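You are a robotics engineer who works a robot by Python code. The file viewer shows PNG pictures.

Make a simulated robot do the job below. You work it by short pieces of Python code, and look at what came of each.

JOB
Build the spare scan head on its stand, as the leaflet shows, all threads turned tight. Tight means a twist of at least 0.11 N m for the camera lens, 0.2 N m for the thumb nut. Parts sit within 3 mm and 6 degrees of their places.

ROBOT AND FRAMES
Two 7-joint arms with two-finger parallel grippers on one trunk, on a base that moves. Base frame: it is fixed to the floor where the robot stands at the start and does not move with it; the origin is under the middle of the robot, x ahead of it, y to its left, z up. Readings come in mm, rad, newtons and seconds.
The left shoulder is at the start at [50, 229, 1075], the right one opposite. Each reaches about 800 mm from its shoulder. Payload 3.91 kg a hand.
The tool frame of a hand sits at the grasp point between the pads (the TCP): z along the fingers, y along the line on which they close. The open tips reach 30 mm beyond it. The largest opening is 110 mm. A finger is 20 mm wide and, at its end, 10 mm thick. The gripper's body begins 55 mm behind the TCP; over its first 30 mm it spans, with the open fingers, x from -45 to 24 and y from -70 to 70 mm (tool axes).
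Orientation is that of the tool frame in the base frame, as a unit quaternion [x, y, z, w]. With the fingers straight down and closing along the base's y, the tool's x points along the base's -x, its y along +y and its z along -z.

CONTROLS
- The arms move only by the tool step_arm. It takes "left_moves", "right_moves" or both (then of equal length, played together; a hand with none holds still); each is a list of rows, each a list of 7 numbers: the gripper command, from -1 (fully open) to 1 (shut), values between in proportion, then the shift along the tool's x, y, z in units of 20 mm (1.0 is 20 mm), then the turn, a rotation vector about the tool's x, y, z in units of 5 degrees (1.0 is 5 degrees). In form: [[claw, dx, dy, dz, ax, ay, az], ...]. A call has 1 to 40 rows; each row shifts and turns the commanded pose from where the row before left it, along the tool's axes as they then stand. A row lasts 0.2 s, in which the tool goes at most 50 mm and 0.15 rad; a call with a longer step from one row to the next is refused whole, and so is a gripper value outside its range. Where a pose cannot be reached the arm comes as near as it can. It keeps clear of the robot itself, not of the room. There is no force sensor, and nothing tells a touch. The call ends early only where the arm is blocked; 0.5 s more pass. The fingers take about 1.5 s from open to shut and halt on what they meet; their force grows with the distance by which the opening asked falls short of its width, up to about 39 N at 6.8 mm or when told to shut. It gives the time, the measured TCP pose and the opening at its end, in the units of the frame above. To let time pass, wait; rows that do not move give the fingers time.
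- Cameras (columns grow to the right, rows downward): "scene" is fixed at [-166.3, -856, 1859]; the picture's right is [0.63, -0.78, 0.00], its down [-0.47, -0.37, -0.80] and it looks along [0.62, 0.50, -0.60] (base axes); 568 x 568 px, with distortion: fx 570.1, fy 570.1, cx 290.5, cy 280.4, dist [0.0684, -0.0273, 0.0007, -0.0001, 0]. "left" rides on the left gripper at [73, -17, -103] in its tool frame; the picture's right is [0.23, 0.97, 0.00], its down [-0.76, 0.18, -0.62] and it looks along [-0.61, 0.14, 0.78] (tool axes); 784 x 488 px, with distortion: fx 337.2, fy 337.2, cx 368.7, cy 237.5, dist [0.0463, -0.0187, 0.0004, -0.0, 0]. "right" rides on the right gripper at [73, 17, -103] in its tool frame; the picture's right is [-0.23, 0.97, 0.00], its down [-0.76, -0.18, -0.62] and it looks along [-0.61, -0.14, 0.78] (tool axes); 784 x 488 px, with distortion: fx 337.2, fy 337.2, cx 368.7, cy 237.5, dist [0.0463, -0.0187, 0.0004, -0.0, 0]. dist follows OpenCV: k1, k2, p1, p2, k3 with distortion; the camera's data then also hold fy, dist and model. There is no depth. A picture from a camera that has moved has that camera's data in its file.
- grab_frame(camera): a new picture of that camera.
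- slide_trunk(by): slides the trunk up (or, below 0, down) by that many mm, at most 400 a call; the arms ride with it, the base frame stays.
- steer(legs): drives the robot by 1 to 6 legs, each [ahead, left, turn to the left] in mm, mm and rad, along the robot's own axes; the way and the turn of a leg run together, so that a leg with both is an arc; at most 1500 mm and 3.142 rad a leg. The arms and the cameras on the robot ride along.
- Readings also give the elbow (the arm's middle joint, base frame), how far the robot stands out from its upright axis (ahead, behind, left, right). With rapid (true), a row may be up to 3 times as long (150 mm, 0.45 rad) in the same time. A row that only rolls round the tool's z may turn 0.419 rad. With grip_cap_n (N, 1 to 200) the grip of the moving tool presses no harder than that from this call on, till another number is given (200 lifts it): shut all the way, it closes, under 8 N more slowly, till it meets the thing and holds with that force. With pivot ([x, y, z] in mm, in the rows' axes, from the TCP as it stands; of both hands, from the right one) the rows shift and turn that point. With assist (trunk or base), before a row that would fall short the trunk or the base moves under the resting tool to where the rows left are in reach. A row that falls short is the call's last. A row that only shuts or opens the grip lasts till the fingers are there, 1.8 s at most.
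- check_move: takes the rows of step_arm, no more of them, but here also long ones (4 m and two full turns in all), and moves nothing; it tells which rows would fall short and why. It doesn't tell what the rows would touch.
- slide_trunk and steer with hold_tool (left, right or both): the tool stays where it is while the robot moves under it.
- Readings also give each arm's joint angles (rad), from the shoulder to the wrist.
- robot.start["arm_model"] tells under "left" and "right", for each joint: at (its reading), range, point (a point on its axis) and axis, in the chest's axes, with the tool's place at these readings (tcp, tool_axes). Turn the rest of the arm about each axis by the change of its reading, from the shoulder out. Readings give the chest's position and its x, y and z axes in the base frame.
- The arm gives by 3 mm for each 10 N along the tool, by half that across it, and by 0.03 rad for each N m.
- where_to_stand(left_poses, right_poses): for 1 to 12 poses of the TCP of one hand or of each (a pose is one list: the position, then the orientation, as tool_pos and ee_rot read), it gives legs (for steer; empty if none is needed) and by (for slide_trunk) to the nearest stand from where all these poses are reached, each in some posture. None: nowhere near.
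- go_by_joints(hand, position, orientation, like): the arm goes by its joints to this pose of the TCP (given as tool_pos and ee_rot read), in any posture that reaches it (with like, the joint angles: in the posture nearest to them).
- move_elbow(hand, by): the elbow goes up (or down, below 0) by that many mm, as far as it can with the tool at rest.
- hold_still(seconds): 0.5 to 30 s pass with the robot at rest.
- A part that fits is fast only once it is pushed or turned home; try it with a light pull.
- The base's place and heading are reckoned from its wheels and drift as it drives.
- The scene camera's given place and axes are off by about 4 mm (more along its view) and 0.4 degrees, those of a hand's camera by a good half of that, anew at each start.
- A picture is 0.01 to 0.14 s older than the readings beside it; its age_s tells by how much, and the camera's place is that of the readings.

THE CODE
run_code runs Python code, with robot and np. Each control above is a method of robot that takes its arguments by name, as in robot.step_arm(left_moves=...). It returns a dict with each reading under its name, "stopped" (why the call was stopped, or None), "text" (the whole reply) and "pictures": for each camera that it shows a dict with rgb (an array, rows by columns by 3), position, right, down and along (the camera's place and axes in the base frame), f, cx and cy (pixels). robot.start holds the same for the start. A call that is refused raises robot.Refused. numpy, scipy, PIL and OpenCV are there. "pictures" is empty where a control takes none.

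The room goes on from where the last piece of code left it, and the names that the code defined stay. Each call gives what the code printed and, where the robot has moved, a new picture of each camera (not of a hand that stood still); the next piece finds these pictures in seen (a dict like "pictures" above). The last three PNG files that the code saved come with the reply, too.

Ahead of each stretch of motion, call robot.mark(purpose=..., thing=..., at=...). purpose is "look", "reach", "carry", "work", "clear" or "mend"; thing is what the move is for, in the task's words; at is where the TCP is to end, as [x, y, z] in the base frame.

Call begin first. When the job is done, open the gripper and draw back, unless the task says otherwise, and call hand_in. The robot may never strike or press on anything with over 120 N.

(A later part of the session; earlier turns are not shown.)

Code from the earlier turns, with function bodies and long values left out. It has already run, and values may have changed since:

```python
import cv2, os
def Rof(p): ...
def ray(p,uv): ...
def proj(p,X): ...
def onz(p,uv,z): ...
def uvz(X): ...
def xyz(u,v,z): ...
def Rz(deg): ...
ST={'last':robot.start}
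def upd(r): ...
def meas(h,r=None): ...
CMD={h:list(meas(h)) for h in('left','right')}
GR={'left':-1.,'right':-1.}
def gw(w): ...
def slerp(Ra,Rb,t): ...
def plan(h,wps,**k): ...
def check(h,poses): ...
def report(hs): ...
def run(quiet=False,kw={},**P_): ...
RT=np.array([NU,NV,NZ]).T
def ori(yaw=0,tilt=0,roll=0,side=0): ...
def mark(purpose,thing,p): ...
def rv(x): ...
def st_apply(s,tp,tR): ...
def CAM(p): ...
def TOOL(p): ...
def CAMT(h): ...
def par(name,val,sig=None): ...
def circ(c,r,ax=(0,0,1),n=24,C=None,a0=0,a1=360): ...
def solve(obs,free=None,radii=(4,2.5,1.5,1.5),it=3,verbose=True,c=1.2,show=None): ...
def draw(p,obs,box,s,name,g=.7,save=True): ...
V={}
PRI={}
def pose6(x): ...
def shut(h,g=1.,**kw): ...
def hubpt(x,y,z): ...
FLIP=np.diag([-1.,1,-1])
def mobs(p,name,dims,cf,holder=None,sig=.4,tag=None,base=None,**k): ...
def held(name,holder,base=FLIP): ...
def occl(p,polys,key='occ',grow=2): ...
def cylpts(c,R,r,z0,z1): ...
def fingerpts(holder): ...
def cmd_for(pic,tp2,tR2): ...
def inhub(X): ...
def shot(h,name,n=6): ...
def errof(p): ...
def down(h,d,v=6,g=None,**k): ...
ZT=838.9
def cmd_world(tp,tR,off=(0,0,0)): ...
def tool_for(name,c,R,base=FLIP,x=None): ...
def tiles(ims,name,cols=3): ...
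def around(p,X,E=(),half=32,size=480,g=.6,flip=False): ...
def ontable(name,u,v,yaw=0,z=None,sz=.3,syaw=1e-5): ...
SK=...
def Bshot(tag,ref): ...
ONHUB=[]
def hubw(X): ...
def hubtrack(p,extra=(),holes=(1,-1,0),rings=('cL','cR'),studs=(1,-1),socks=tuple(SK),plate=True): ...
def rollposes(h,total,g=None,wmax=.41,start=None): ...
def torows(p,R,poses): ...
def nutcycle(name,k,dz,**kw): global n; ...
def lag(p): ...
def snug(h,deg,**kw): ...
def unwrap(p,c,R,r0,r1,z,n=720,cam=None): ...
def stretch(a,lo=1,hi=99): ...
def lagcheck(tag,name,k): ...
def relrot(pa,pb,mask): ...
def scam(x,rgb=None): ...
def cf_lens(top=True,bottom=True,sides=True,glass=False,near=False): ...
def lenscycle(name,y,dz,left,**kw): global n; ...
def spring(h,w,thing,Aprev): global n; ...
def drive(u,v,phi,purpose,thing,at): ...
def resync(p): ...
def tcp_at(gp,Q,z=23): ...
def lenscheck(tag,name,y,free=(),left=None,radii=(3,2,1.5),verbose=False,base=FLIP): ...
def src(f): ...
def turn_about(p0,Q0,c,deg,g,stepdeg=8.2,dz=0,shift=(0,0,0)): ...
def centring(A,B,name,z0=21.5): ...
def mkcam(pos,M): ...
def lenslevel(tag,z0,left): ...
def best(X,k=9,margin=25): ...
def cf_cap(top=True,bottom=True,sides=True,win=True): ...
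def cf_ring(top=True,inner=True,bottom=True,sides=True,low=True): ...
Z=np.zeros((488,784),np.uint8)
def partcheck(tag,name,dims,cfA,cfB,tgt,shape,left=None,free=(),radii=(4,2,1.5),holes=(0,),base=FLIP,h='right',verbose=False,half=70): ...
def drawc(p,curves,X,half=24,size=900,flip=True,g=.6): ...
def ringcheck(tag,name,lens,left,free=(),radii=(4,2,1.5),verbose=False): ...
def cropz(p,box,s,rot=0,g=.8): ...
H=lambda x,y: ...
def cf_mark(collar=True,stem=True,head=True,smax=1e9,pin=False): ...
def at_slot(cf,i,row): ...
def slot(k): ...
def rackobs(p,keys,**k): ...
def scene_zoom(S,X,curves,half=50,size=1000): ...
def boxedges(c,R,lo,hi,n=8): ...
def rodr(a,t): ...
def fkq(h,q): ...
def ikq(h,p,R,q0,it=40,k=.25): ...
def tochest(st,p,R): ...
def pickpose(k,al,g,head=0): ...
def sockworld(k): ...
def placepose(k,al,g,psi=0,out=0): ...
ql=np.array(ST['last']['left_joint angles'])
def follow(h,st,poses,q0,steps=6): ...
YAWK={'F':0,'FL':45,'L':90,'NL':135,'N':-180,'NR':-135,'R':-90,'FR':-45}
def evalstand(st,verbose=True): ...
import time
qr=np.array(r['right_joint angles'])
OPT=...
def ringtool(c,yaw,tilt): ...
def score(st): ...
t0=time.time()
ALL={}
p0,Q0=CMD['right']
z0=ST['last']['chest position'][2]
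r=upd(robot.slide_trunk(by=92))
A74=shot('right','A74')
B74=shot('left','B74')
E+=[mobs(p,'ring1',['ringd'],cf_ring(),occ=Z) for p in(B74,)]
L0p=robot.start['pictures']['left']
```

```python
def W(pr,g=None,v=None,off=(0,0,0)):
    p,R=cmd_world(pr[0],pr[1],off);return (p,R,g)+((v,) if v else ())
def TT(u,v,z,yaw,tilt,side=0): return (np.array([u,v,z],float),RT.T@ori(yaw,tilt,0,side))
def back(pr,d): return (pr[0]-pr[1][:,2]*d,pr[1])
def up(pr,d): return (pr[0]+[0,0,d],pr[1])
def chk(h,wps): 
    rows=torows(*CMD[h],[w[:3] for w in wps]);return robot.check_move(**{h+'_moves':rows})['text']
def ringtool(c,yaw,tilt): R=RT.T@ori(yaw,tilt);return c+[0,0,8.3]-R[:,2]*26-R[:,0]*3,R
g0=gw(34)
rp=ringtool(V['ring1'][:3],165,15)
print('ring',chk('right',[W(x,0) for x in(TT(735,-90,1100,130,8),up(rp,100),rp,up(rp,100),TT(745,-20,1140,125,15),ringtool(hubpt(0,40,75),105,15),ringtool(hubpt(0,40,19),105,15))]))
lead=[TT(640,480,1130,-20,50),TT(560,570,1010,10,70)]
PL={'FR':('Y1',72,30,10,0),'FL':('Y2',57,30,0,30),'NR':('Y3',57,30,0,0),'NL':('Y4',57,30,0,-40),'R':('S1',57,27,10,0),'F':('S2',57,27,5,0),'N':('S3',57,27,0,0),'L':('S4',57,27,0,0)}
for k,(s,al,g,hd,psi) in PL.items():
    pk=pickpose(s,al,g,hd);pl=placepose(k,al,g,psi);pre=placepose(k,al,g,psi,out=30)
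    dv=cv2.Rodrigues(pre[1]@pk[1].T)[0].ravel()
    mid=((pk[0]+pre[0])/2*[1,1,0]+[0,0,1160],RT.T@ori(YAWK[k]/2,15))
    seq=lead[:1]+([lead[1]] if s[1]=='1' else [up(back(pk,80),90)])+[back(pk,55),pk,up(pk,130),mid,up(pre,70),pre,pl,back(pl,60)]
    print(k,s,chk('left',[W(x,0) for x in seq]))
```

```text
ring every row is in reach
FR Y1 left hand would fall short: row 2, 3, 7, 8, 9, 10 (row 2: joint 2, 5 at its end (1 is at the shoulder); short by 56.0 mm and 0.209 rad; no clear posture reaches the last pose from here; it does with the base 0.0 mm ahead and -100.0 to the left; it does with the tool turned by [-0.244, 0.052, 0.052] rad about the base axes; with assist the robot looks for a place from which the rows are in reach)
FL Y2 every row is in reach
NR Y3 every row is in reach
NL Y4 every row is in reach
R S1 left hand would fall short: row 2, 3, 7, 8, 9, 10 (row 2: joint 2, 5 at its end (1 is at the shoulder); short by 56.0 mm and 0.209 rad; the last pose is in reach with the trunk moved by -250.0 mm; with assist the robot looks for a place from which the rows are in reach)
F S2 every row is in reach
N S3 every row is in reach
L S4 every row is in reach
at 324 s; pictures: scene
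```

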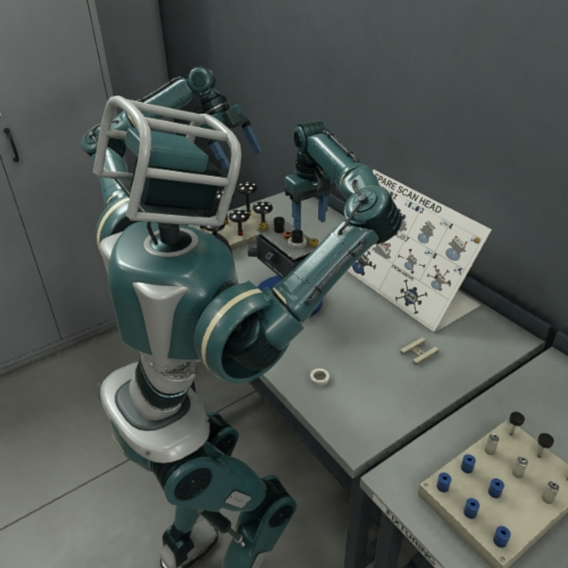

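```python
cT=CAMT('right')
for uv in((78,412),(663,340),(130,332),(600,259)):
    o,d=ray(cT,uv);print(uv,o+d*(22-o[0])/d[0])
def seqfor(k,s,al,g,hd,psi,al0=57,bk=52):
    pk=pickpose(s,al,g,hd);pk0=pickpose(s,al0,g,hd);pl=placepose(k,al,g,psi);pre=placepose(k,al,g,psi,out=30)
    mid=((pk[0]+pre[0])/2*[1,1,0]+[0,0,1160],RT.T@ori(YAWK[k]/2,15))
    a=pickpose(s,al0-15,g,hd)
    return [TT(680,460,1130,-25,35),up(back(a,bk+25),55),back(pk0,bk),pk,up(pk,40),(pk[0]+[25,-10,150],RT.T@ori(hd,al-25)),mid,up(pre,70),pre,pl,back(pl,60)]
for al,hd in((72,10),(72,20),(66,10),(66,20),(78,20)):
    print('FR',al,hd,chk('left',[W(x,0) for x in seqfor('FR','Y1',al,30,hd,0)])[:230])
for hd in(0,10,20):
    print('R',hd,chk('left',[W(x,0) for x in seqfor('R','S1',57,27,hd,0)])[:230])
```

```text
(78, 412) [ 22.   -54.03 -73.96]
(663, 340) [ 22.    54.57 -73.8 ]
(130, 332) [ 22.   -54.28 -54.77]
(600, 259) [ 22.    54.84 -54.7 ]
FR 72 10 left hand would fall short: row 8, 9, 10, 11 (row 8: the arm would meet the other arm; short by 81.0 mm and 0.175 rad; no clear posture reaches the last pose from here; it does with the base 0.0 mm ahead and -100.0 to the left; it
FR 72 20 left hand would fall short: row 8, 9, 10, 11 (row 8: the arm would meet the other arm; short by 121.0 mm and 0.244 rad; no clear posture reaches the last pose from here; it does with the base 0.0 mm ahead and -100.0 to the left; i
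FR 66 10 left hand would fall short: row 8, 9, 10, 11 (row 8: the arm would meet the other arm; short by 82.0 mm and 0.192 rad; no clear posture reaches the last pose from here; it does with the base 0.0 mm ahead and -100.0 to the left; it
FR 66 20 left hand would fall short: row 8, 9, 10, 11 (row 8: the arm would meet the other arm; short by 83.0 mm and 0.192 rad; no clear posture reaches the last pose from here; it does with the base 0.0 mm ahead and -100.0 to the left; it
FR 78 20 left hand would fall short: row 8, 9, 10, 11 (row 8: the arm would meet the other arm; short by 120.0 mm and 0.227 rad; the last pose is in reach with the trunk moved by 100.0 mm; with assist the robot looks for a place from which
R 0 left hand would fall short: row 8, 9, 10, 11 (row 8: the arm would meet the other arm; short by 73.0 mm and 0.227 rad; the last pose is in reach with the trunk moved by -250.0 mm; with assist the robot looks for a place from which
R 10 left hand would fall short: row 8, 9, 10, 11 (row 8: the arm would meet the other arm; short by 73.0 mm and 0.227 rad; the last pose is in reach with the trunk moved by -250.0 mm; with assist the robot looks for a place from which
R 20 left hand would fall short: row 2, 3, 8, 9, 10, 11 (row 2: joint 4 at its end (1 is at the shoulder); short by 24.0 mm and 0.14 rad; the last pose is in reach with the trunk moved by -250.0 mm; with assist the robot looks for a pl
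at 324 s; pictures: scene
```

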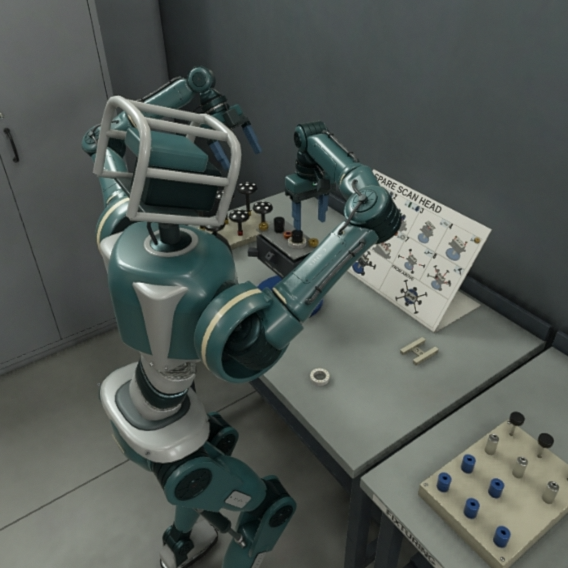

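```python
def grid(lo,hi,s=7):
    ax=[np.linspace(a,b,max(2,int(np.ceil((b-a)/s))+1)) for a,b in zip(lo,hi)];G=np.stack(np.meshgrid(*ax,indexing='ij'),-1).reshape(-1,3)
    return G[((G==np.array(lo))|(G==np.array(hi))).any(1)]
def tube(r,z0,z1,s=8,n=16):
    a=np.arange(n)*2*np.pi/n;return np.array([(r*np.cos(t),r*np.sin(t),z) for z in np.linspace(z0,z1,max(2,int((z1-z0)/s)+1)) for t in a])
_HP={}
def handpts(h,w):
    key=(h,round(w))
    if key not in _HP:
        w=w/2;P={};cT=CAMT(h)
        P['finger']=np.vstack([grid((-10,w,2),(10,w+11,30),4)*[1,s,1] for s in(1,-1)]+[grid((-11,w,-55),(11,w+20,2),5)*[1,s,1] for s in(1,-1)])
        P['body']=np.vstack([grid((-24,-55,-100),(24,55,-55)),grid((-45,-20,-110),(-24,20,-55))])
        P['cam']=np.vstack([grid((-13,-13,-25),(13,13,1))@Rof(cT).T+cT['position'],grid((24,-12,-135),(70,12,-115))])
        P['wrist']=np.vstack([tube(42,-160,-100),tube(55,-235,-160)])
        _HP[key]=P
    return _HP[key]
def markpts(row):
    h=V['L'+row][0];d=V['md'];return {'head':np.vstack([tube(31.2,h,h+11.5,6,28),tube(18,h+17,h+17.1),[[0,0,h+21]]]),'stem':np.vstack([tube(6.3,10,h,8,8),tube(8.6,0,10,10,10)]),'pin':tube(4,-d[7],0,6,6)}
def sd_box(X,c,R,lo,hi):
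    Y=(X-c)@R;q=np.maximum(np.array(lo)-Y,Y-np.array(hi));return np.linalg.norm(np.maximum(q,0),axis=1)+np.minimum(q.max(1),0)
def sd_cyl(X,c,a,r,z0,z1):
    z=(X-c)@a;rr=np.linalg.norm(X-c-z[:,None]*a,axis=1);q=np.c_[rr-r,np.maximum(z0-z,z-z1)];return np.linalg.norm(np.maximum(q,0),axis=1)+np.minimum(q.max(1),0)
MK={k:('rack',k) for k in('S1','S2','S3','S4','Y1','Y2','Y3','Y4')}
def markpose(m):
    w,k=MK[m]
    if w=='rack': return slot(k),np.array([0,0,1.])
    c,S=sockworld(k);return c,S[:,2]
def obstacles(skip=()):
    hc,hR=pose6(V['hub']);rc,rR=pose6(V['rack']);I=np.eye(3);Zv=np.array([0,0,1.]);O={}
    O['table']=lambda X:sd_box(X,np.zeros(3),I,(572,-374,ZT-30),(1230,695,ZT))
    O['rack']=lambda X:sd_box(X,rc,rR,(-178,-82,-22),(178,82,0))
    O['hub']=lambda X:sd_box(X,hc,hR,(-45,-85,-70),(45,85,19.6))
    O['lens']=lambda X:np.minimum(*[sd_cyl(X,hubpt(0,y,0),Zv,15,0,57) for y in(40,-40)])
    O['nut']=lambda X:np.minimum(*[sd_cyl(X,hubpt(-30*s,70*s,0),Zv,13,0,37) for s in(1,-1)])
    lR=rv([0,-61,0]);O['leaflet']=lambda X:sd_box(X,np.array([1015,36,ZT]),lR,(0,-212,-60),(306,212,0))
    for k in SK:
        c,S=sockworld(k);O['sock'+k]=(lambda X,c=c,S=S:sd_box(X,c,S,(-10,-10,-30),(10,10,0)))
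    for m in MK:
        if MK[m] is None: continue
        c,a=markpose(m);h=V['L'+m[0]][0]
        O[m+'head']=(lambda X,c=c,a=a,h=h:np.minimum(sd_cyl(X,c,a,31.3,h,h+13),sd_cyl(X,c,a,20,h,h+21)))
        O[m+'stem']=(lambda X,c=c,a=a,h=h:np.minimum(sd_cyl(X,c,a,6.3,0,h),sd_cyl(X,c,a,8.6,0,10)))
    return {k:f for k,f in O.items() if k not in skip}
def clearance(h,poses,heldm=None,skip=(),top=6,w0=None,sub=2):
    """poses are commands; heldm=(row, position, axes in the tool)"""
    O=obstacles(skip);s=V['st%d'%ST['stand']];res={};prev=(CMD[h][0],CMD[h][1],GR[h])
    for i,q in enumerate(poses):
        for t in np.linspace(0,1,sub+1)[1:]:
            p,R=st_apply(s,uvz(prev[0]+(q[0]-prev[0])*t),RT.T@slerp(prev[1],q[1],t));w=(1-q[2])*55 if heldm is None else 12
            P=dict(handpts(h,w))
            if heldm: P.update({k:x@heldm[2].T+heldm[1] for k,x in markpts(heldm[0]).items()})
            nm=np.concatenate([[k]*len(x) for k,x in P.items()]);X=np.vstack(list(P.values()))@R.T+p
            for k,f in O.items():
                if f(p[None])[0]>300: continue
                d=f(X);j=d.argmin();key=(nm[j],k)
                if d[j]<res.get(key,(1e9,))[0]: res[key]=(d[j],i)
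        prev=q
    print(h,len(poses),'rows; nearest:',', '.join('%s-%s %.0f@%d'%(*k,*v) for k,v in sorted(res.items(),key=lambda x:x[1][0])[:top]))
pk0=pickpose('Y1',57,30,10);a=pickpose('Y1',42,30,10)
psL=plan('left',[W(TT(680,460,1130,-25,35),g0),W(up(back(a,77),55),g0),W(back(pk0,52),g0,30)],blend=40)
g=gw(64)
psR=plan('right',[W(TT(735,-95,1100,125,8),g),W(up(rp,110),g),W(up(rp,26),g,34)],blend=40)
clearance('left',psL);clearance('right',psR);print(check('left',psL),check('right',psR))
```

```text
left 16 rows; nearest: finger-Y1head 7@13, finger-Y1stem 29@15, finger-S1head 32@15, finger-rack 46@15, finger-S1stem 57@15, finger-table 67@15
right 15 rows; nearest: finger-table 29@14, finger-lens 75@0, finger-nut 76@1, finger-hub 89@2, finger-sockR 106@2, finger-sockNR 128@8
every row is in reach every row is in reach
at 324 s; pictures: scene
```

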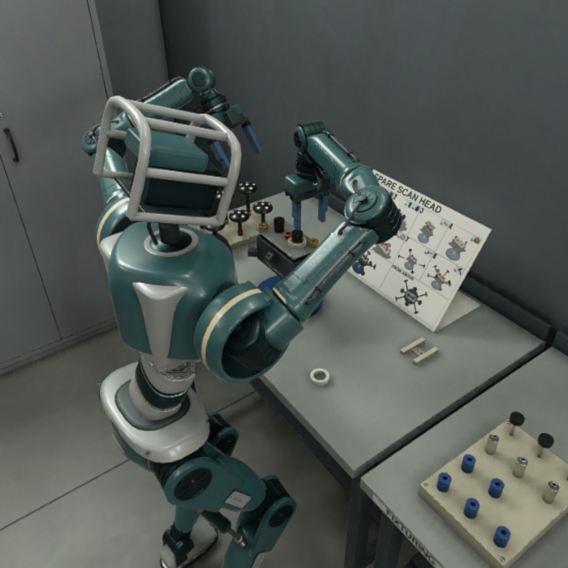

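```python
for du,bk,dz in((-16,58,45),(-22,60,40),(-12,56,40)):
    w2=up(back(a,77),dz);w2=(w2[0]+[du,0,0],w2[1])
    psL=plan('left',[W(TT(670,470,1130,-25,35),g0),W(w2,g0),W(back(pk0,bk),g0,30)],blend=30)
    clearance('left',psL,top=3);print(check('left',psL+[W(pickpose('Y1',72,30,10),g0)])[:200])
```

```text
left 16 rows; nearest: finger-Y1head 15@13, finger-S1head 34@15, finger-Y1stem 34@15
every row is in reach
left 15 rows; nearest: finger-Y1head 19@13, finger-S1head 34@14, finger-Y1stem 35@14
every row is in reach
left 15 rows; nearest: finger-Y1head 14@12, finger-Y1stem 32@14, finger-S1head 33@14
every row is in reach
at 324 s; pictures: scene
```

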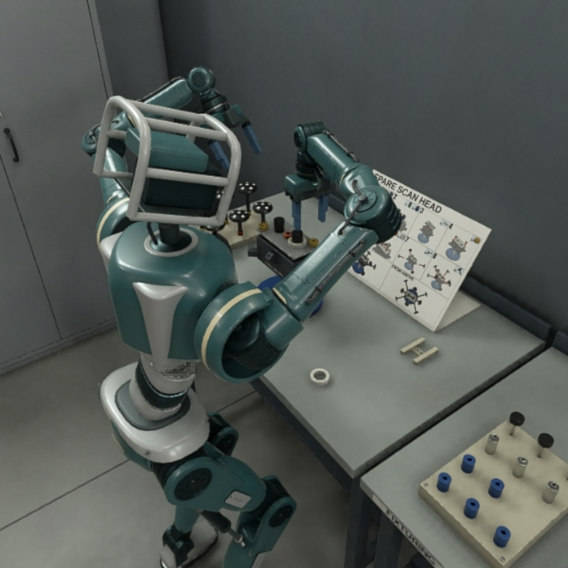

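```python
mark('reach','ring light',W(rp)[0])
run(right=psR+[psR[-1]]*2)
R11=shot('right','R11')
ontable('ringN',*V['ring1'][:2],sz=.5)
E=[mobs(R11,'ringN',['ringd'],cf_ring(),occ=Z)]
solve(E,free=['ringN'],radii=(6,4,2,1.5));tp,tR=TOOL(R11);print('ring in tool',tR.T@(V['ringN'][:3]-tp),V['ringN'][:3]-V['ring1'][:3],errof(R11))
tiles([around(R11,V['ringN'][:3]+[0,0,6],E,half=75,size=750,g=1)],'t.png',1)
```

```text
right t 327.8 uvz [ 680.32 -132.22  898.4 ] err [ 0.47 -1.22 -0.69] rot err deg [0.05 0.34 0.16] w 64.3 q [1.503, 0.855, -1.819, 2.21, 1.616, -1.335, -1.504] elbow [ 667.02 -430.07 1149.8 ] chest z 1168.5
ringN [ 673.4  -129.5   839.51    0.      0.      0.  ] +- [0.14 0.08 0.2  0.   0.   0.  ]
R11/ringN n55 0.42
ring in tool [ 9.  -0.5 58.7] [-1.79 -0.03  0.61] (array([ 0.37, -1.1 , -0.52]), array([-0.12, -0.28, -0.14]))
at 328 s; pictures: scene, right, t.png
```

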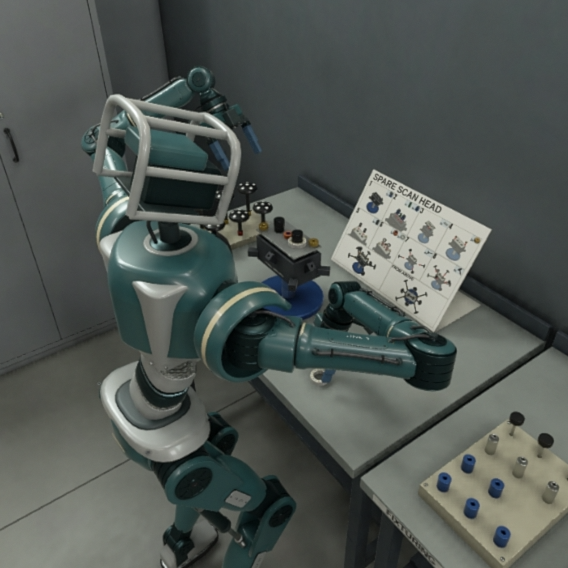

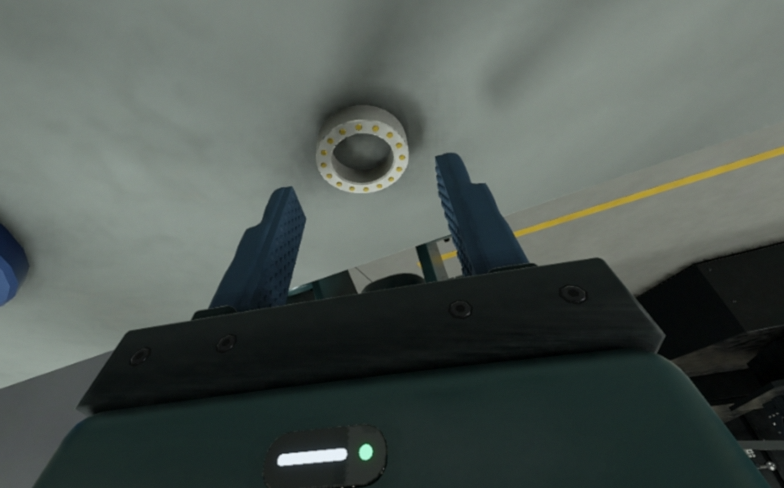

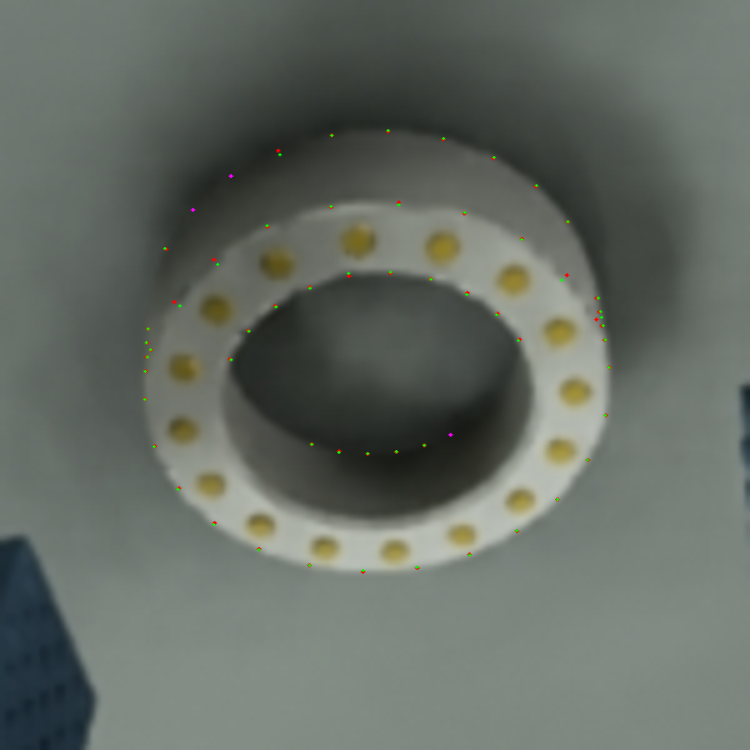

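```python
rp=ringtool(V['ringN'][:3]-[0,0,.4],165,15);pg,Qg=cmd_for(R11,rp[0],rp[1]);Qg=CMD['right'][1]
run(right=plan('right',[(pg,Qg,GR['right'])],v=16),quiet=True);shut('right')
G11=shot('right','G11');BR1=(RT.T@ori(0,15)).T;tp,tR=TOOL(G11);BR1=tR.T@Rz(165)
par('h11',np.r_[tR.T@(V['ringN'][:3]-tp),0,0,0],[1,1,1,.4,.4,1e-5]);print(V['h11'],BR1)
E=[mobs(G11,'h11',['ringd'],cf_ring(),G11,base=BR1)]
solve(E,free=['h11'],radii=(4,2,1.5));print(errof(G11),TOOL(G11)[0],held('h11',G11,BR1))
tiles([around(G11,held('h11',G11,BR1)[0]+[0,0,6],E,half=85,size=750,g=1)],'t.png',1)
```

```text
width 44.7 t 330.1
[ 4.1  -0.76 32.99  0.    0.    0.  ] [[-0.97  0.   -0.25]
 [ 0.    1.    0.  ]
 [ 0.25 -0.   -0.97]]
h11 [ 4.2  -0.12 32.99  0.02 -0.14  0.  ] +- [0.19 0.08 0.32 0.25 0.19 0.  ]
G11/h11 n42 0.36
(array([ 0.68, -1.97, -1.35]), array([-0.11, -0.36, -0.14])) [ 677.41 -131.36  872.46] (array([ 673.33, -130.14,  839.48]), array([[-0.97, -0.26,  0.  ],
       [ 0.26, -0.97, -0.  ],
       [ 0.  , -0.  ,  1.  ]]))
at 330 s; pictures: scene, right, t.png
```

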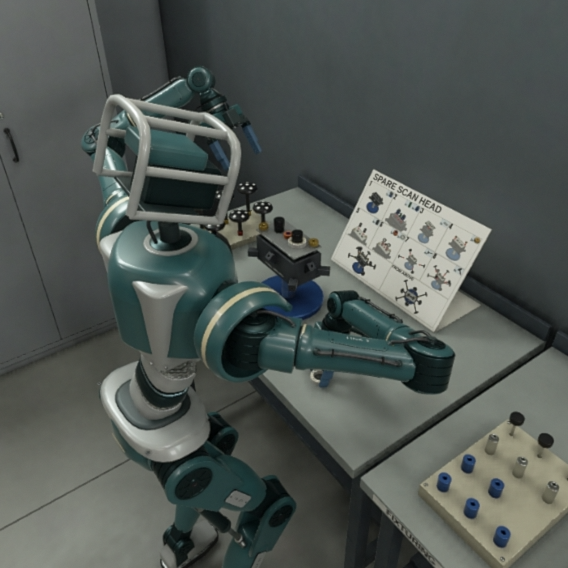

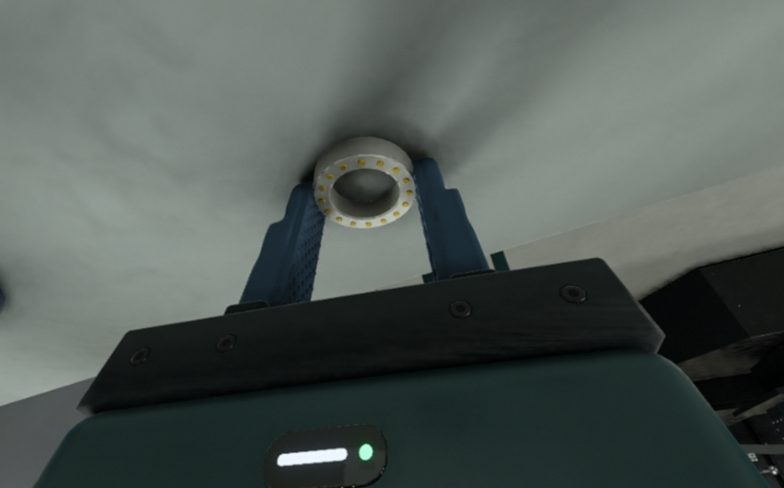

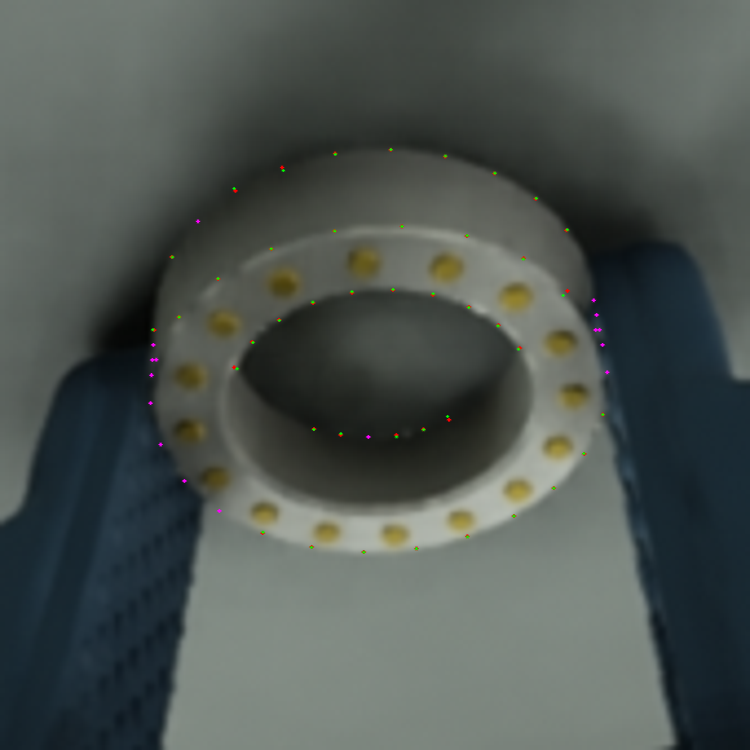

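```python
p0,Q0=CMD['right'];hov=tool_for('h11',hubpt(-.2,40.02,62),Rz(105),base=BR1)
ps=plan('right',[(p0+[0,0,110],Q0,1),W(TT(745,-35,1138,125,15),1),W(up(hov,18),1,36),W(hov,1,16)],blend=36);ps+=[ps[-1]]*2
clearance('right',ps,top=4);print(check('right',ps))
mark('carry','ring light',ps[-1][0]-[0,0,42])
run(right=ps)
def ringcheck(tag,name,lens,left,free=(),radii=(4,2,1.5),verbose=False,base=FLIP):
    A=shot('right','A'+tag);PRI['d_A'+tag]=(np.zeros(6),np.array([.8,.8,.8,.15,.15,.3]))
    c,R=held(name,A,base);N=[cylpts(c,R,23,-.5,10.6)]
    E=hubtrack(A,N,studs=(),rings=(),holes=())+[mobs(A,name,['ringd'],cf_ring(low=False,inner=False),A,occ=occl(A,[hubw(cylpts(V[lens][:3],np.eye(3),14.5,max(0,inhub(c)[2]-9),38))] if inhub(c)[2]<45 else [],key=None),base=base)]
    fr=['d_A'+tag]+list(free);B=None
    if left is not None:
        B=Bshot(tag,left);fp=fingerpts(A);E+=hubtrack(B,N+fp,holes=(),rings=(),studs=());fr+=['d_B'+tag]
        E+=[mobs(B,name,['ringd'],cf_ring(low=False,inner=False),A,base=base,occ=occl(B,fp+([hubw(cylpts(V[lens][:3],np.eye(3),14.5,max(0,inhub(c)[2]-9),38))] if inhub(c)[2]<45 else []),key=None))]
    solve(E,free=fr,radii=radii,verbose=verbose)
    c,R=held(name,A,base);print(tag,'ring vs lens foot',inhub(c)-V[lens][:3],'axis',np.degrees(R[:2,2]),'in hand',V[name],'err',*errof(A),'w',A['w'],'q7',A['q'][6])
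    lt=circ(hubw(V[lens][:3]+[0,0,37.2]),13.7,n=40)[0]
    a=around(A,c+[0,0,5],E,half=85,size=680,g=.8).copy();uv0=proj(CAM(A),c+[0,0,5])[0].round().astype(int)-85
    for q in proj(CAM(A),lt): cv2.circle(a,tuple(((q-uv0+.5)*4).round().astype(int).tolist()),1,(0,200,255),-1)
    tiles([a]+([around(B,c+[0,0,0],E,half=56,size=672,flip=True)] if B is not None else []),'t.png',2)
    return A,B,E
PRI['h11']=(V['h11'].copy(),np.array([.3,.3,.4,.2,.2,1e-5]))
A75,B75,E=ringcheck('75','h11','lensL',B74,free=['h11'],verbose=True,base=BR1);n=76
```

```text
right 19 rows; nearest: finger-lens 6@16, finger-table 10@0, finger-nut 34@16, finger-hub 44@16
every row is in reach
right t 334.2 uvz [ 792.93  198.13 1122.6 ] err [ 1.65 -1.03  0.24] rot err deg [ 0.19 -0.06  0.19] w 44.7 q [1.951, -0.169, -1.618, 1.11, 2.077, -1.412, -0.499] elbow [ 714.58 -131.48 1278.3 ] chest z 1167.5
d_A75 [-0.05 -0.77 -0.28  0.02 -0.18 -0.03] +- [0.13 0.17 0.1  0.09 0.06 0.04]
d_B75 [ 0.46  0.02 -0.41 -0.02  0.01  0.02] +- [0.27 0.31 0.3  0.05 0.06 0.05]
h11 [ 4.17 -0.07 33.06 -0.02 -0.05  0.  ] +- [0.09 0.07 0.15 0.17 0.15 0.  ]
A75/plate n20 0.57; A75/sock n33 0.21; A75/sring n32 0.19; A75/h11 n29 0.78; B75/plate n13 0.61; B75/sock n46 0.16; B75/sring n16 0.31; B75/h11 n26 0.44
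75 ring vs lens foot [ 1.72 -2.31 42.81] axis [-0.24 -0.08] in hand [ 4.17 -0.07 33.06 -0.02 -0.05  0.  ] err [ 1.64 -2.43  0.16] [ 0.18 -0.25 -0.31] w 44.7 q7 -0.499
at 334 s; pictures: scene, right, t.png
```

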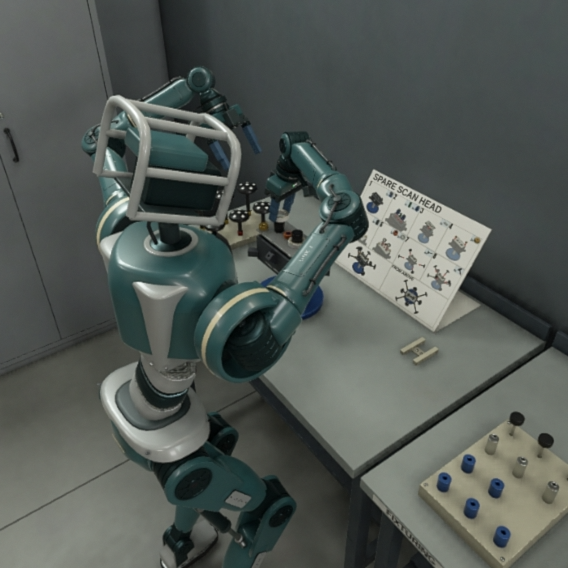

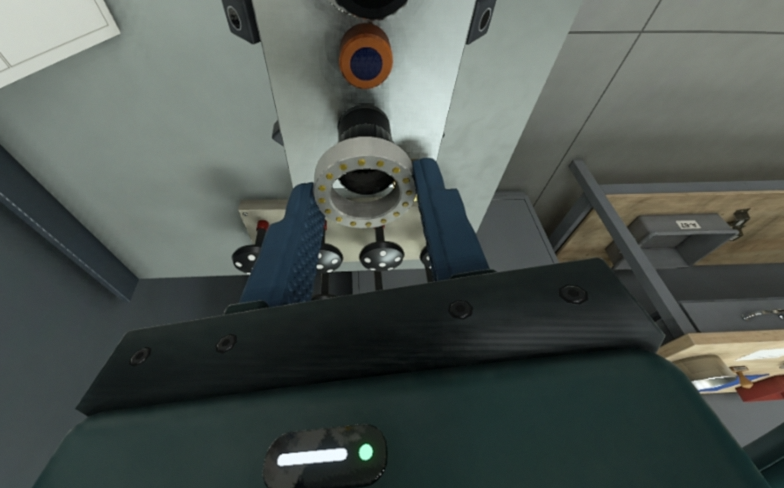

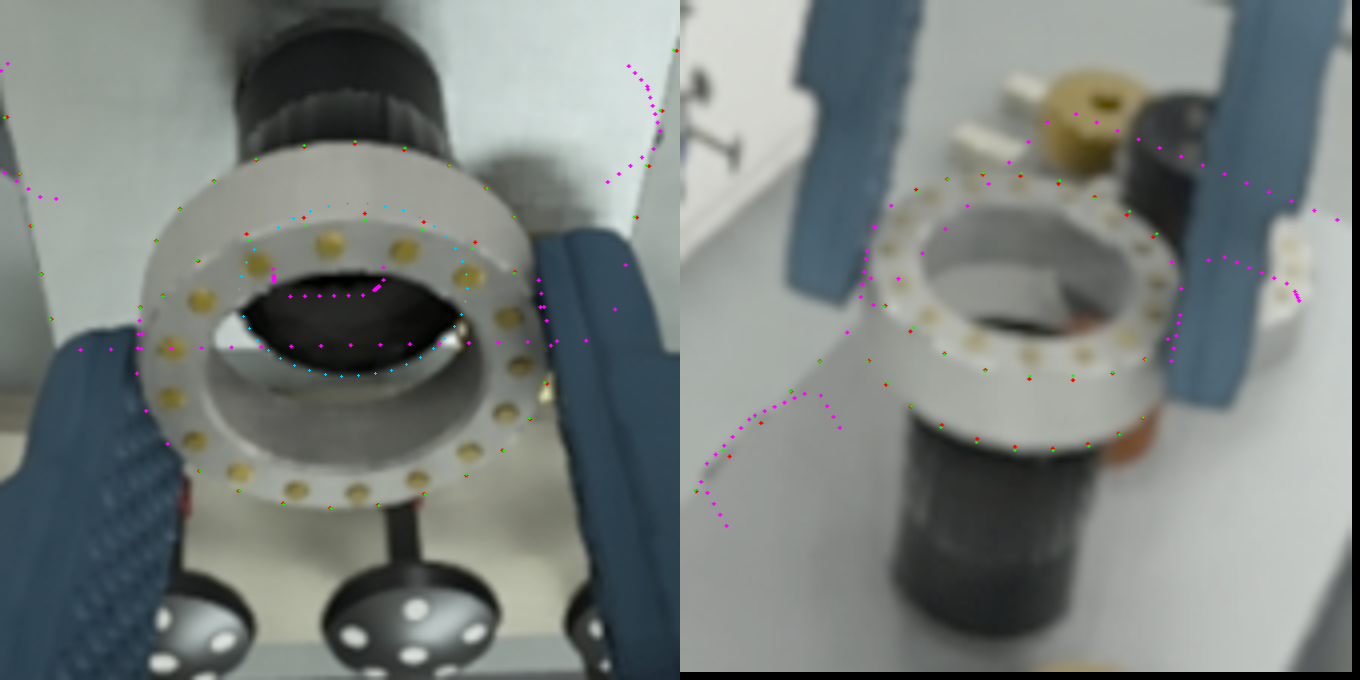

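```python
p0,Q0=CMD['right'];d=xyz(-1.65,2.1,0)
run(right=[(p0+d*.7-[0,0,1],Q0,1),(p0+d-[0,0,3],Q0,1),(p0+d-[0,0,3],Q0,1)])
A76,B76,E=ringcheck('76','h11','lensL',B75,base=BR1);n=77
```

```text
right t 335.0 uvz [ 790.93  199.34 1120.2 ] err [ 1.31 -1.92  0.84] rot err deg [ 0.2  -0.23  0.27] w 44.7 q [1.965, -0.176, -1.642, 1.107, 2.103, -1.395, -0.504] elbow [ 714.72 -133.1  1278.8 ] chest z 1165.6
76 ring vs lens foot [ 0.43 -0.15 39.98] axis [-0.24 -0.16] in hand [ 4.17 -0.07 33.06 -0.02 -0.05  0.  ] err [ 1.98 -2.43  0.33] [ 0.25 -0.25 -0.24] w 44.7 q7 -0.504
at 335 s; pictures: scene, right, t.png
```

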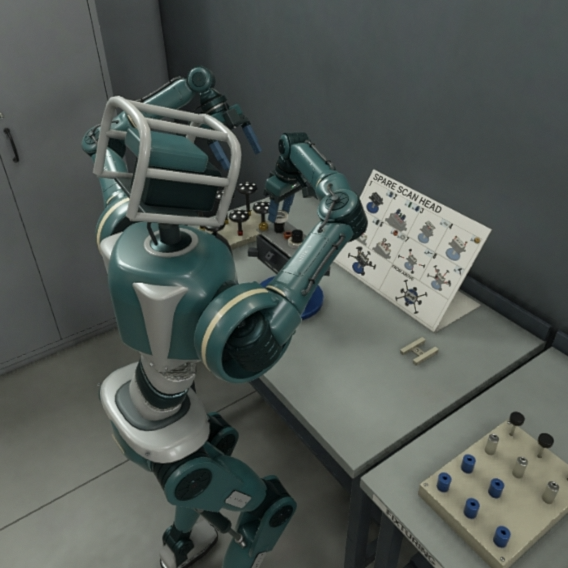

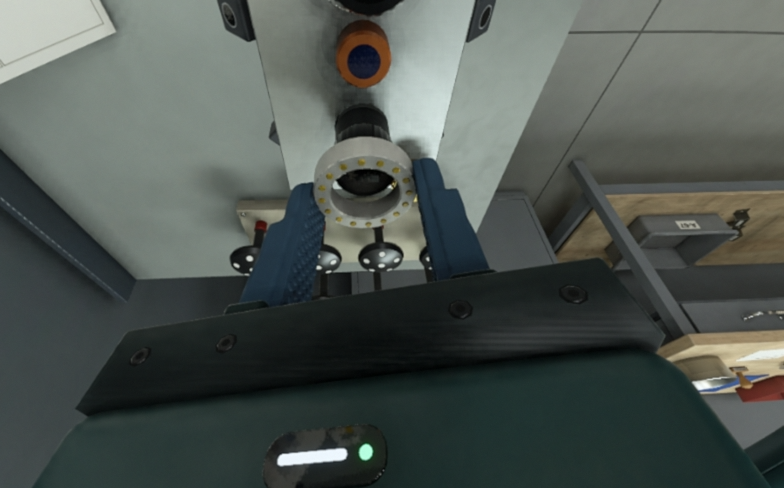

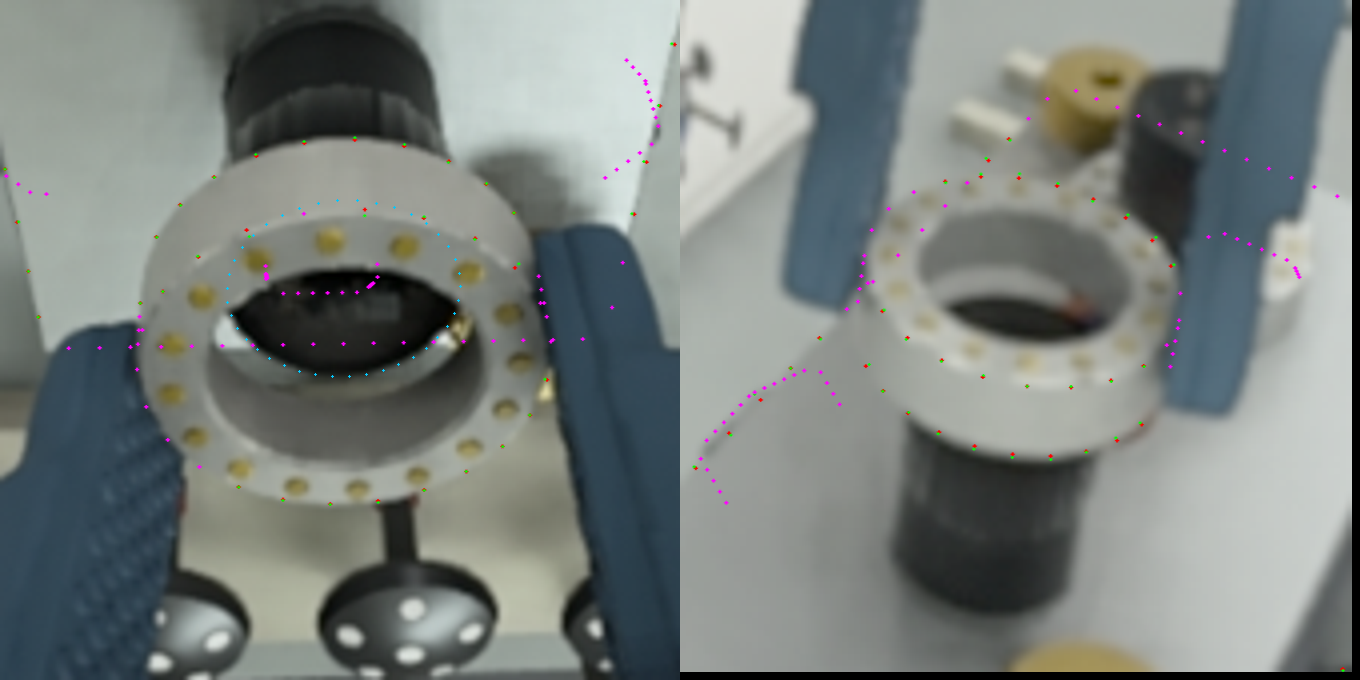

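```python
run(right=plan('right',[(CMD['right'][0]+xyz(-.35,.1,-10),CMD['right'][1],1)],v=3.5))
e=(meas('right')[0]-CMD['right'][0])[2]
if e<2.6:
    run(right=plan('right',[(CMD['right'][0]+xyz(0,0,-24),CMD['right'][1],1,8),(CMD['right'][0]+xyz(0,0,-33.5),CMD['right'][1],1,3.5)],blend=4))
A77,B77,E=ringcheck('77','h11','lensL',B76,base=BR1);n=78
```

```text
right t 336.2 uvz [ 790.55  199.96 1109.4 ] err [ 1.27 -1.4   0.04] rot err deg [ 0.2  -0.23  0.27] w 44.7 q [1.95, -0.173, -1.651, 1.124, 2.089, -1.377, -0.497] elbow [ 716.95 -132.17 1276.3 ] chest z 1165.6
right t 338.0 uvz [ 791.93  198.37 1081.5 ] err [ 2.65 -2.99  5.64] rot err deg [ 0.19 -0.22  0.19] w 44.7 q [1.899, -0.164, -1.674, 1.166, 2.046, -1.33, -0.482] elbow [ 719.22 -135.06 1264.4 ] chest z 1165.9
77 ring vs lens foot [ 0.16 -0.35  2.2 ] axis [-0.38 -0.21] in hand [ 4.17 -0.07 33.06 -0.02 -0.05  0.  ] err [ 1.96 -2.76  6.05] [ 0.31 -0.4  -0.36] w 44.7 q7 -0.482
at 338 s; pictures: scene, right, t.png
```

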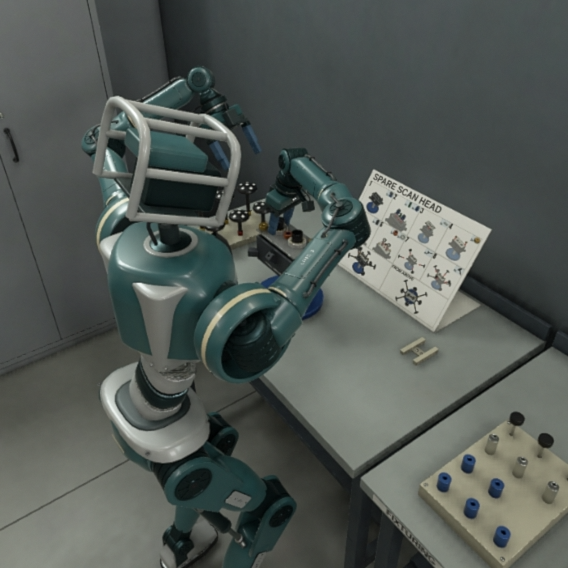

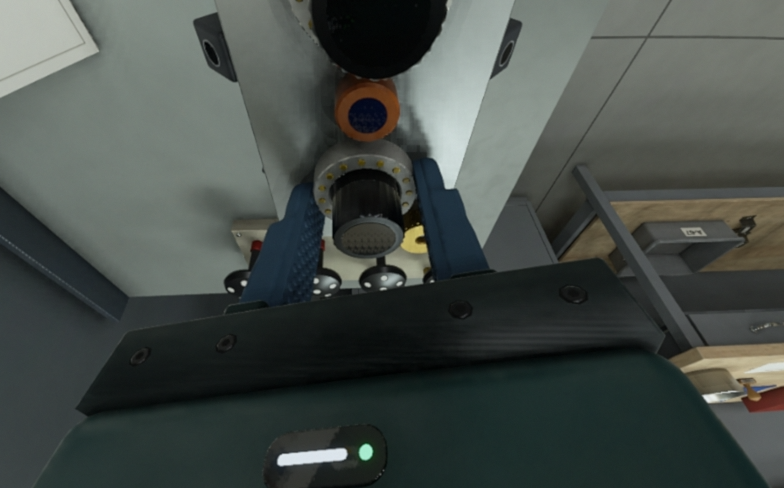

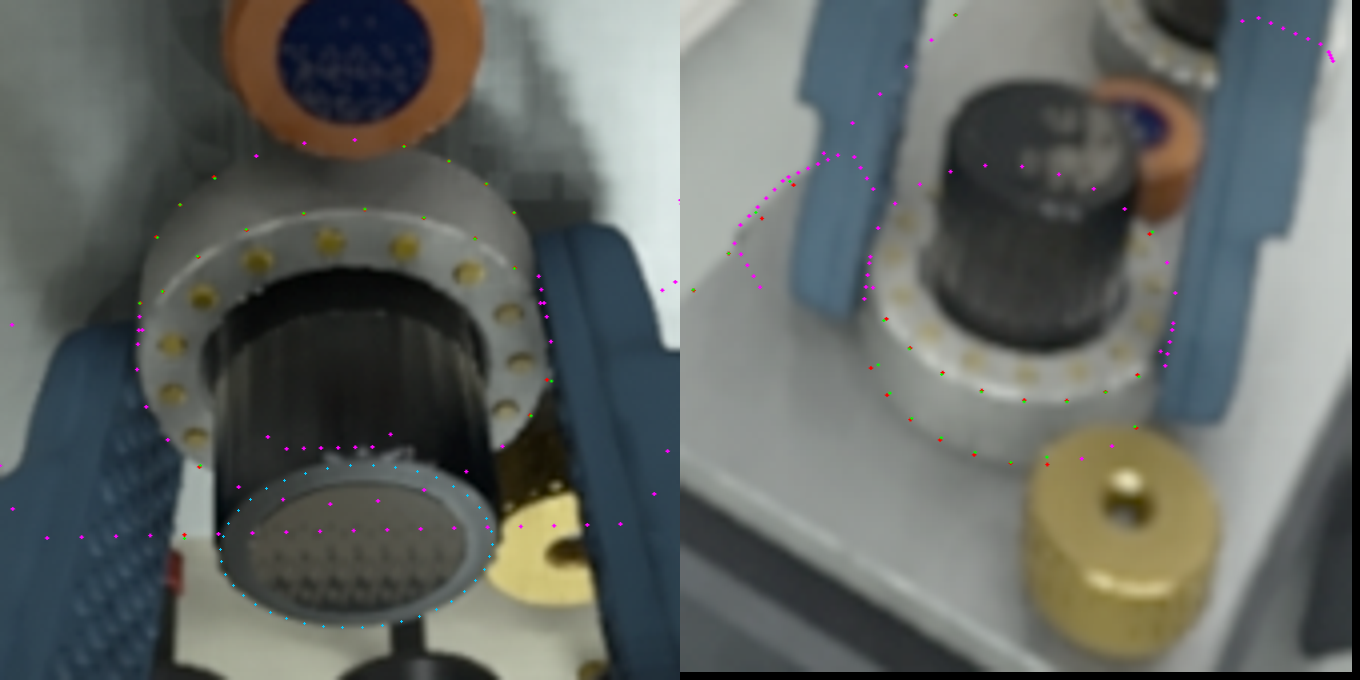

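```python
mark('work','ring light',CMD['right'][0]-[0,0,2.5])
down('right',2.3,v=3,quiet=True)
A78,B78,E=ringcheck('78','h11','lensL',B77,base=BR1)
down('right',-9.7,v=5)
A79,B79,E=ringcheck('79','h11','lensL',B78,base=BR1);n=80
```

```text
78 ring vs lens foot [ 0.2  -0.35  2.22] axis [-0.34 -0.31] in hand [ 4.17 -0.07 33.06 -0.02 -0.05  0.  ] err [ 2.02 -2.81  8.36] [ 0.41 -0.35 -0.35] w 44.7 q7 -0.483
right t 339.4 uvz [ 792.   198.5 1081.5] err [ 2.72 -2.87 -1.76] rot err deg [ 0.03 -0.06  0.21] w 44.7 q [1.897, -0.164, -1.669, 1.164, 2.044, -1.335, -0.48] elbow [ 722.03 -137.7  1260.2 ] chest z 1165.4
79 ring vs lens foot [ 0.2  -0.29  2.17] axis [-0.28 -0.17] in hand [ 4.17 -0.07 33.06 -0.02 -0.05  0.  ] err [ 2.06 -2.68 -1.38] [ 0.27 -0.29 -0.32] w 44.7 q7 -0.48
at 339 s; pictures: scene, t.png
```

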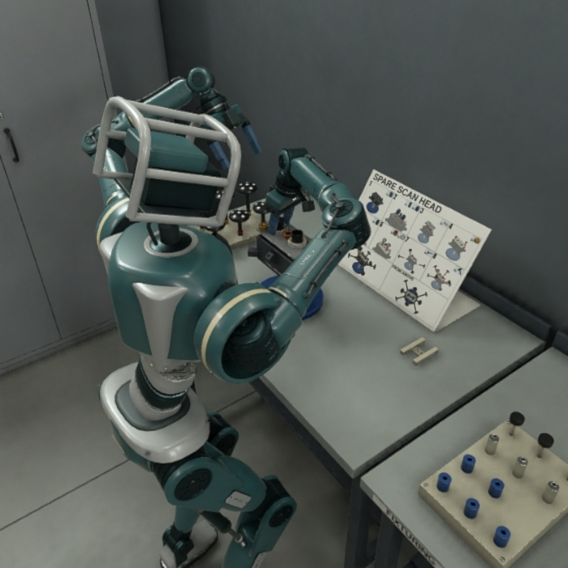

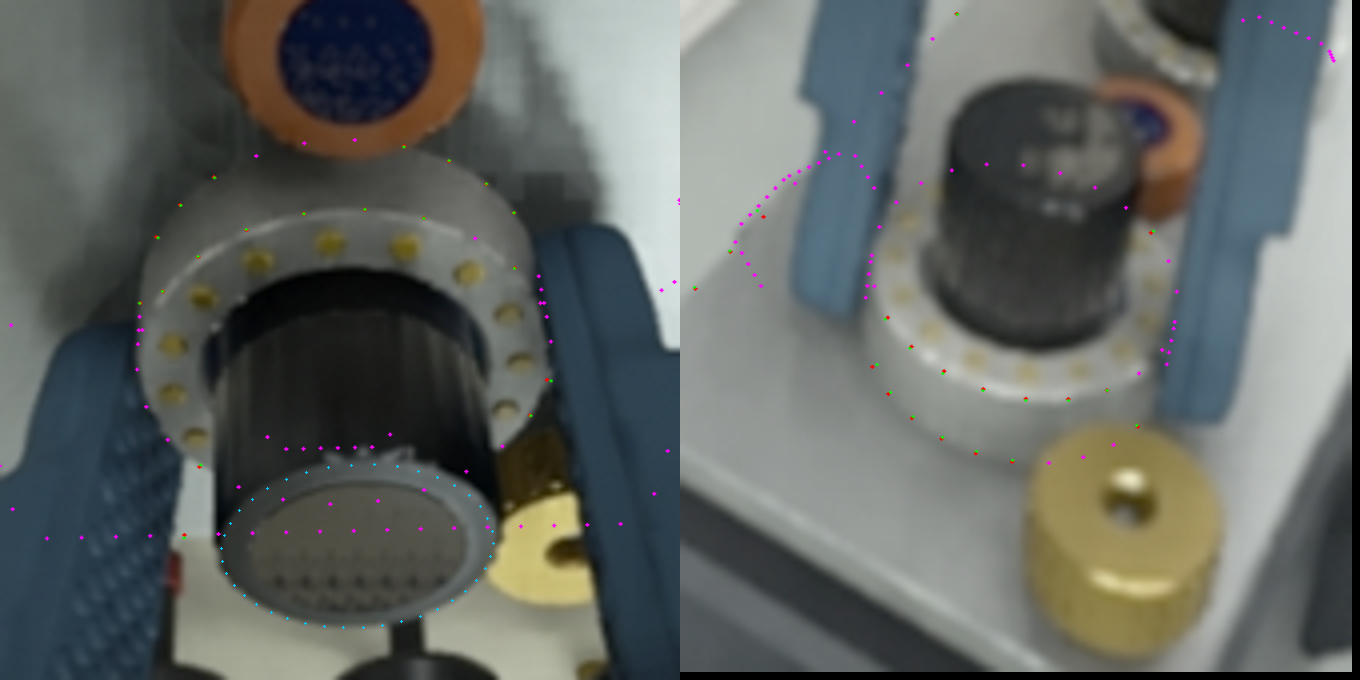

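```python
ONHUB.append(cylpts(np.array([0,40,19.6]),np.eye(3),23,0,12))
p0,Q0=CMD['right'];go=gw(58)
psR=plan('right',[(p0+[0,0,58],Q0,go,30),W(TT(790,-40,1150,97,30),go),W(TT(790,-215,1095,90,49),-1)],blend=30)
w2=up(back(a,77),40);w2=(w2[0]+[-22,0,0],w2[1])
psL=plan('left',[W(TT(670,470,1130,-25,35),g0),W(w2,g0),W(back(pk0,60),g0,30)],blend=30)
clearance('right',psR,top=3);clearance('left',psL,top=3);print(check('right',psR),check('left',psL))
mark('clear','ring light',p0+[0,0,58])
run(right=[(p0,Q0,go)],quiet=True)
mark('reach','long marker arm',W(pickpose('Y1',72,30,10))[0])
run(right=psR,left=psL+[psL[-1]]*2)
M1=shot('left','M1');B80=shot('right','B80')
E=rackobs(M1,['Y1','Y2','S1','S2'])
for o in E: o.assoc(4)
draw(M1,E,(0,0,784,400),2,'t.png')
```

```text
right 14 rows; nearest: finger-hub 9@0, finger-nut 10@0, finger-lens 12@1
left 15 rows; nearest: finger-Y1head 19@13, finger-S1head 34@14, finger-Y1stem 35@14
every row is in reach every row is in reach
right t 343.9 uvz [ 791.05 -218.31 1093.9 ] err [ 0.25 -2.56 -1.1 ] rot err deg [ 0.12 -0.17  0.15] w 109.8 q [1.662, 1.363, -1.503, 1.92, 2.358, -1.223, -1.035] elbow [ 537.77 -514.12 1178.  ] chest z 1165.7
left t 343.9 uvz [594.4  580.84 935.3 ] err [ 1.69 -0.63 -0.15] rot err deg [0.1  0.08 0.36] w 33.8 q [1.895, 2.559, -2.04, 2.086, 1.639, -0.534, -0.541] elbow [ 175.59  410.44 1079.3 ] chest z 1165.7
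at 344 s; pictures: scene, right, left, t.png
```

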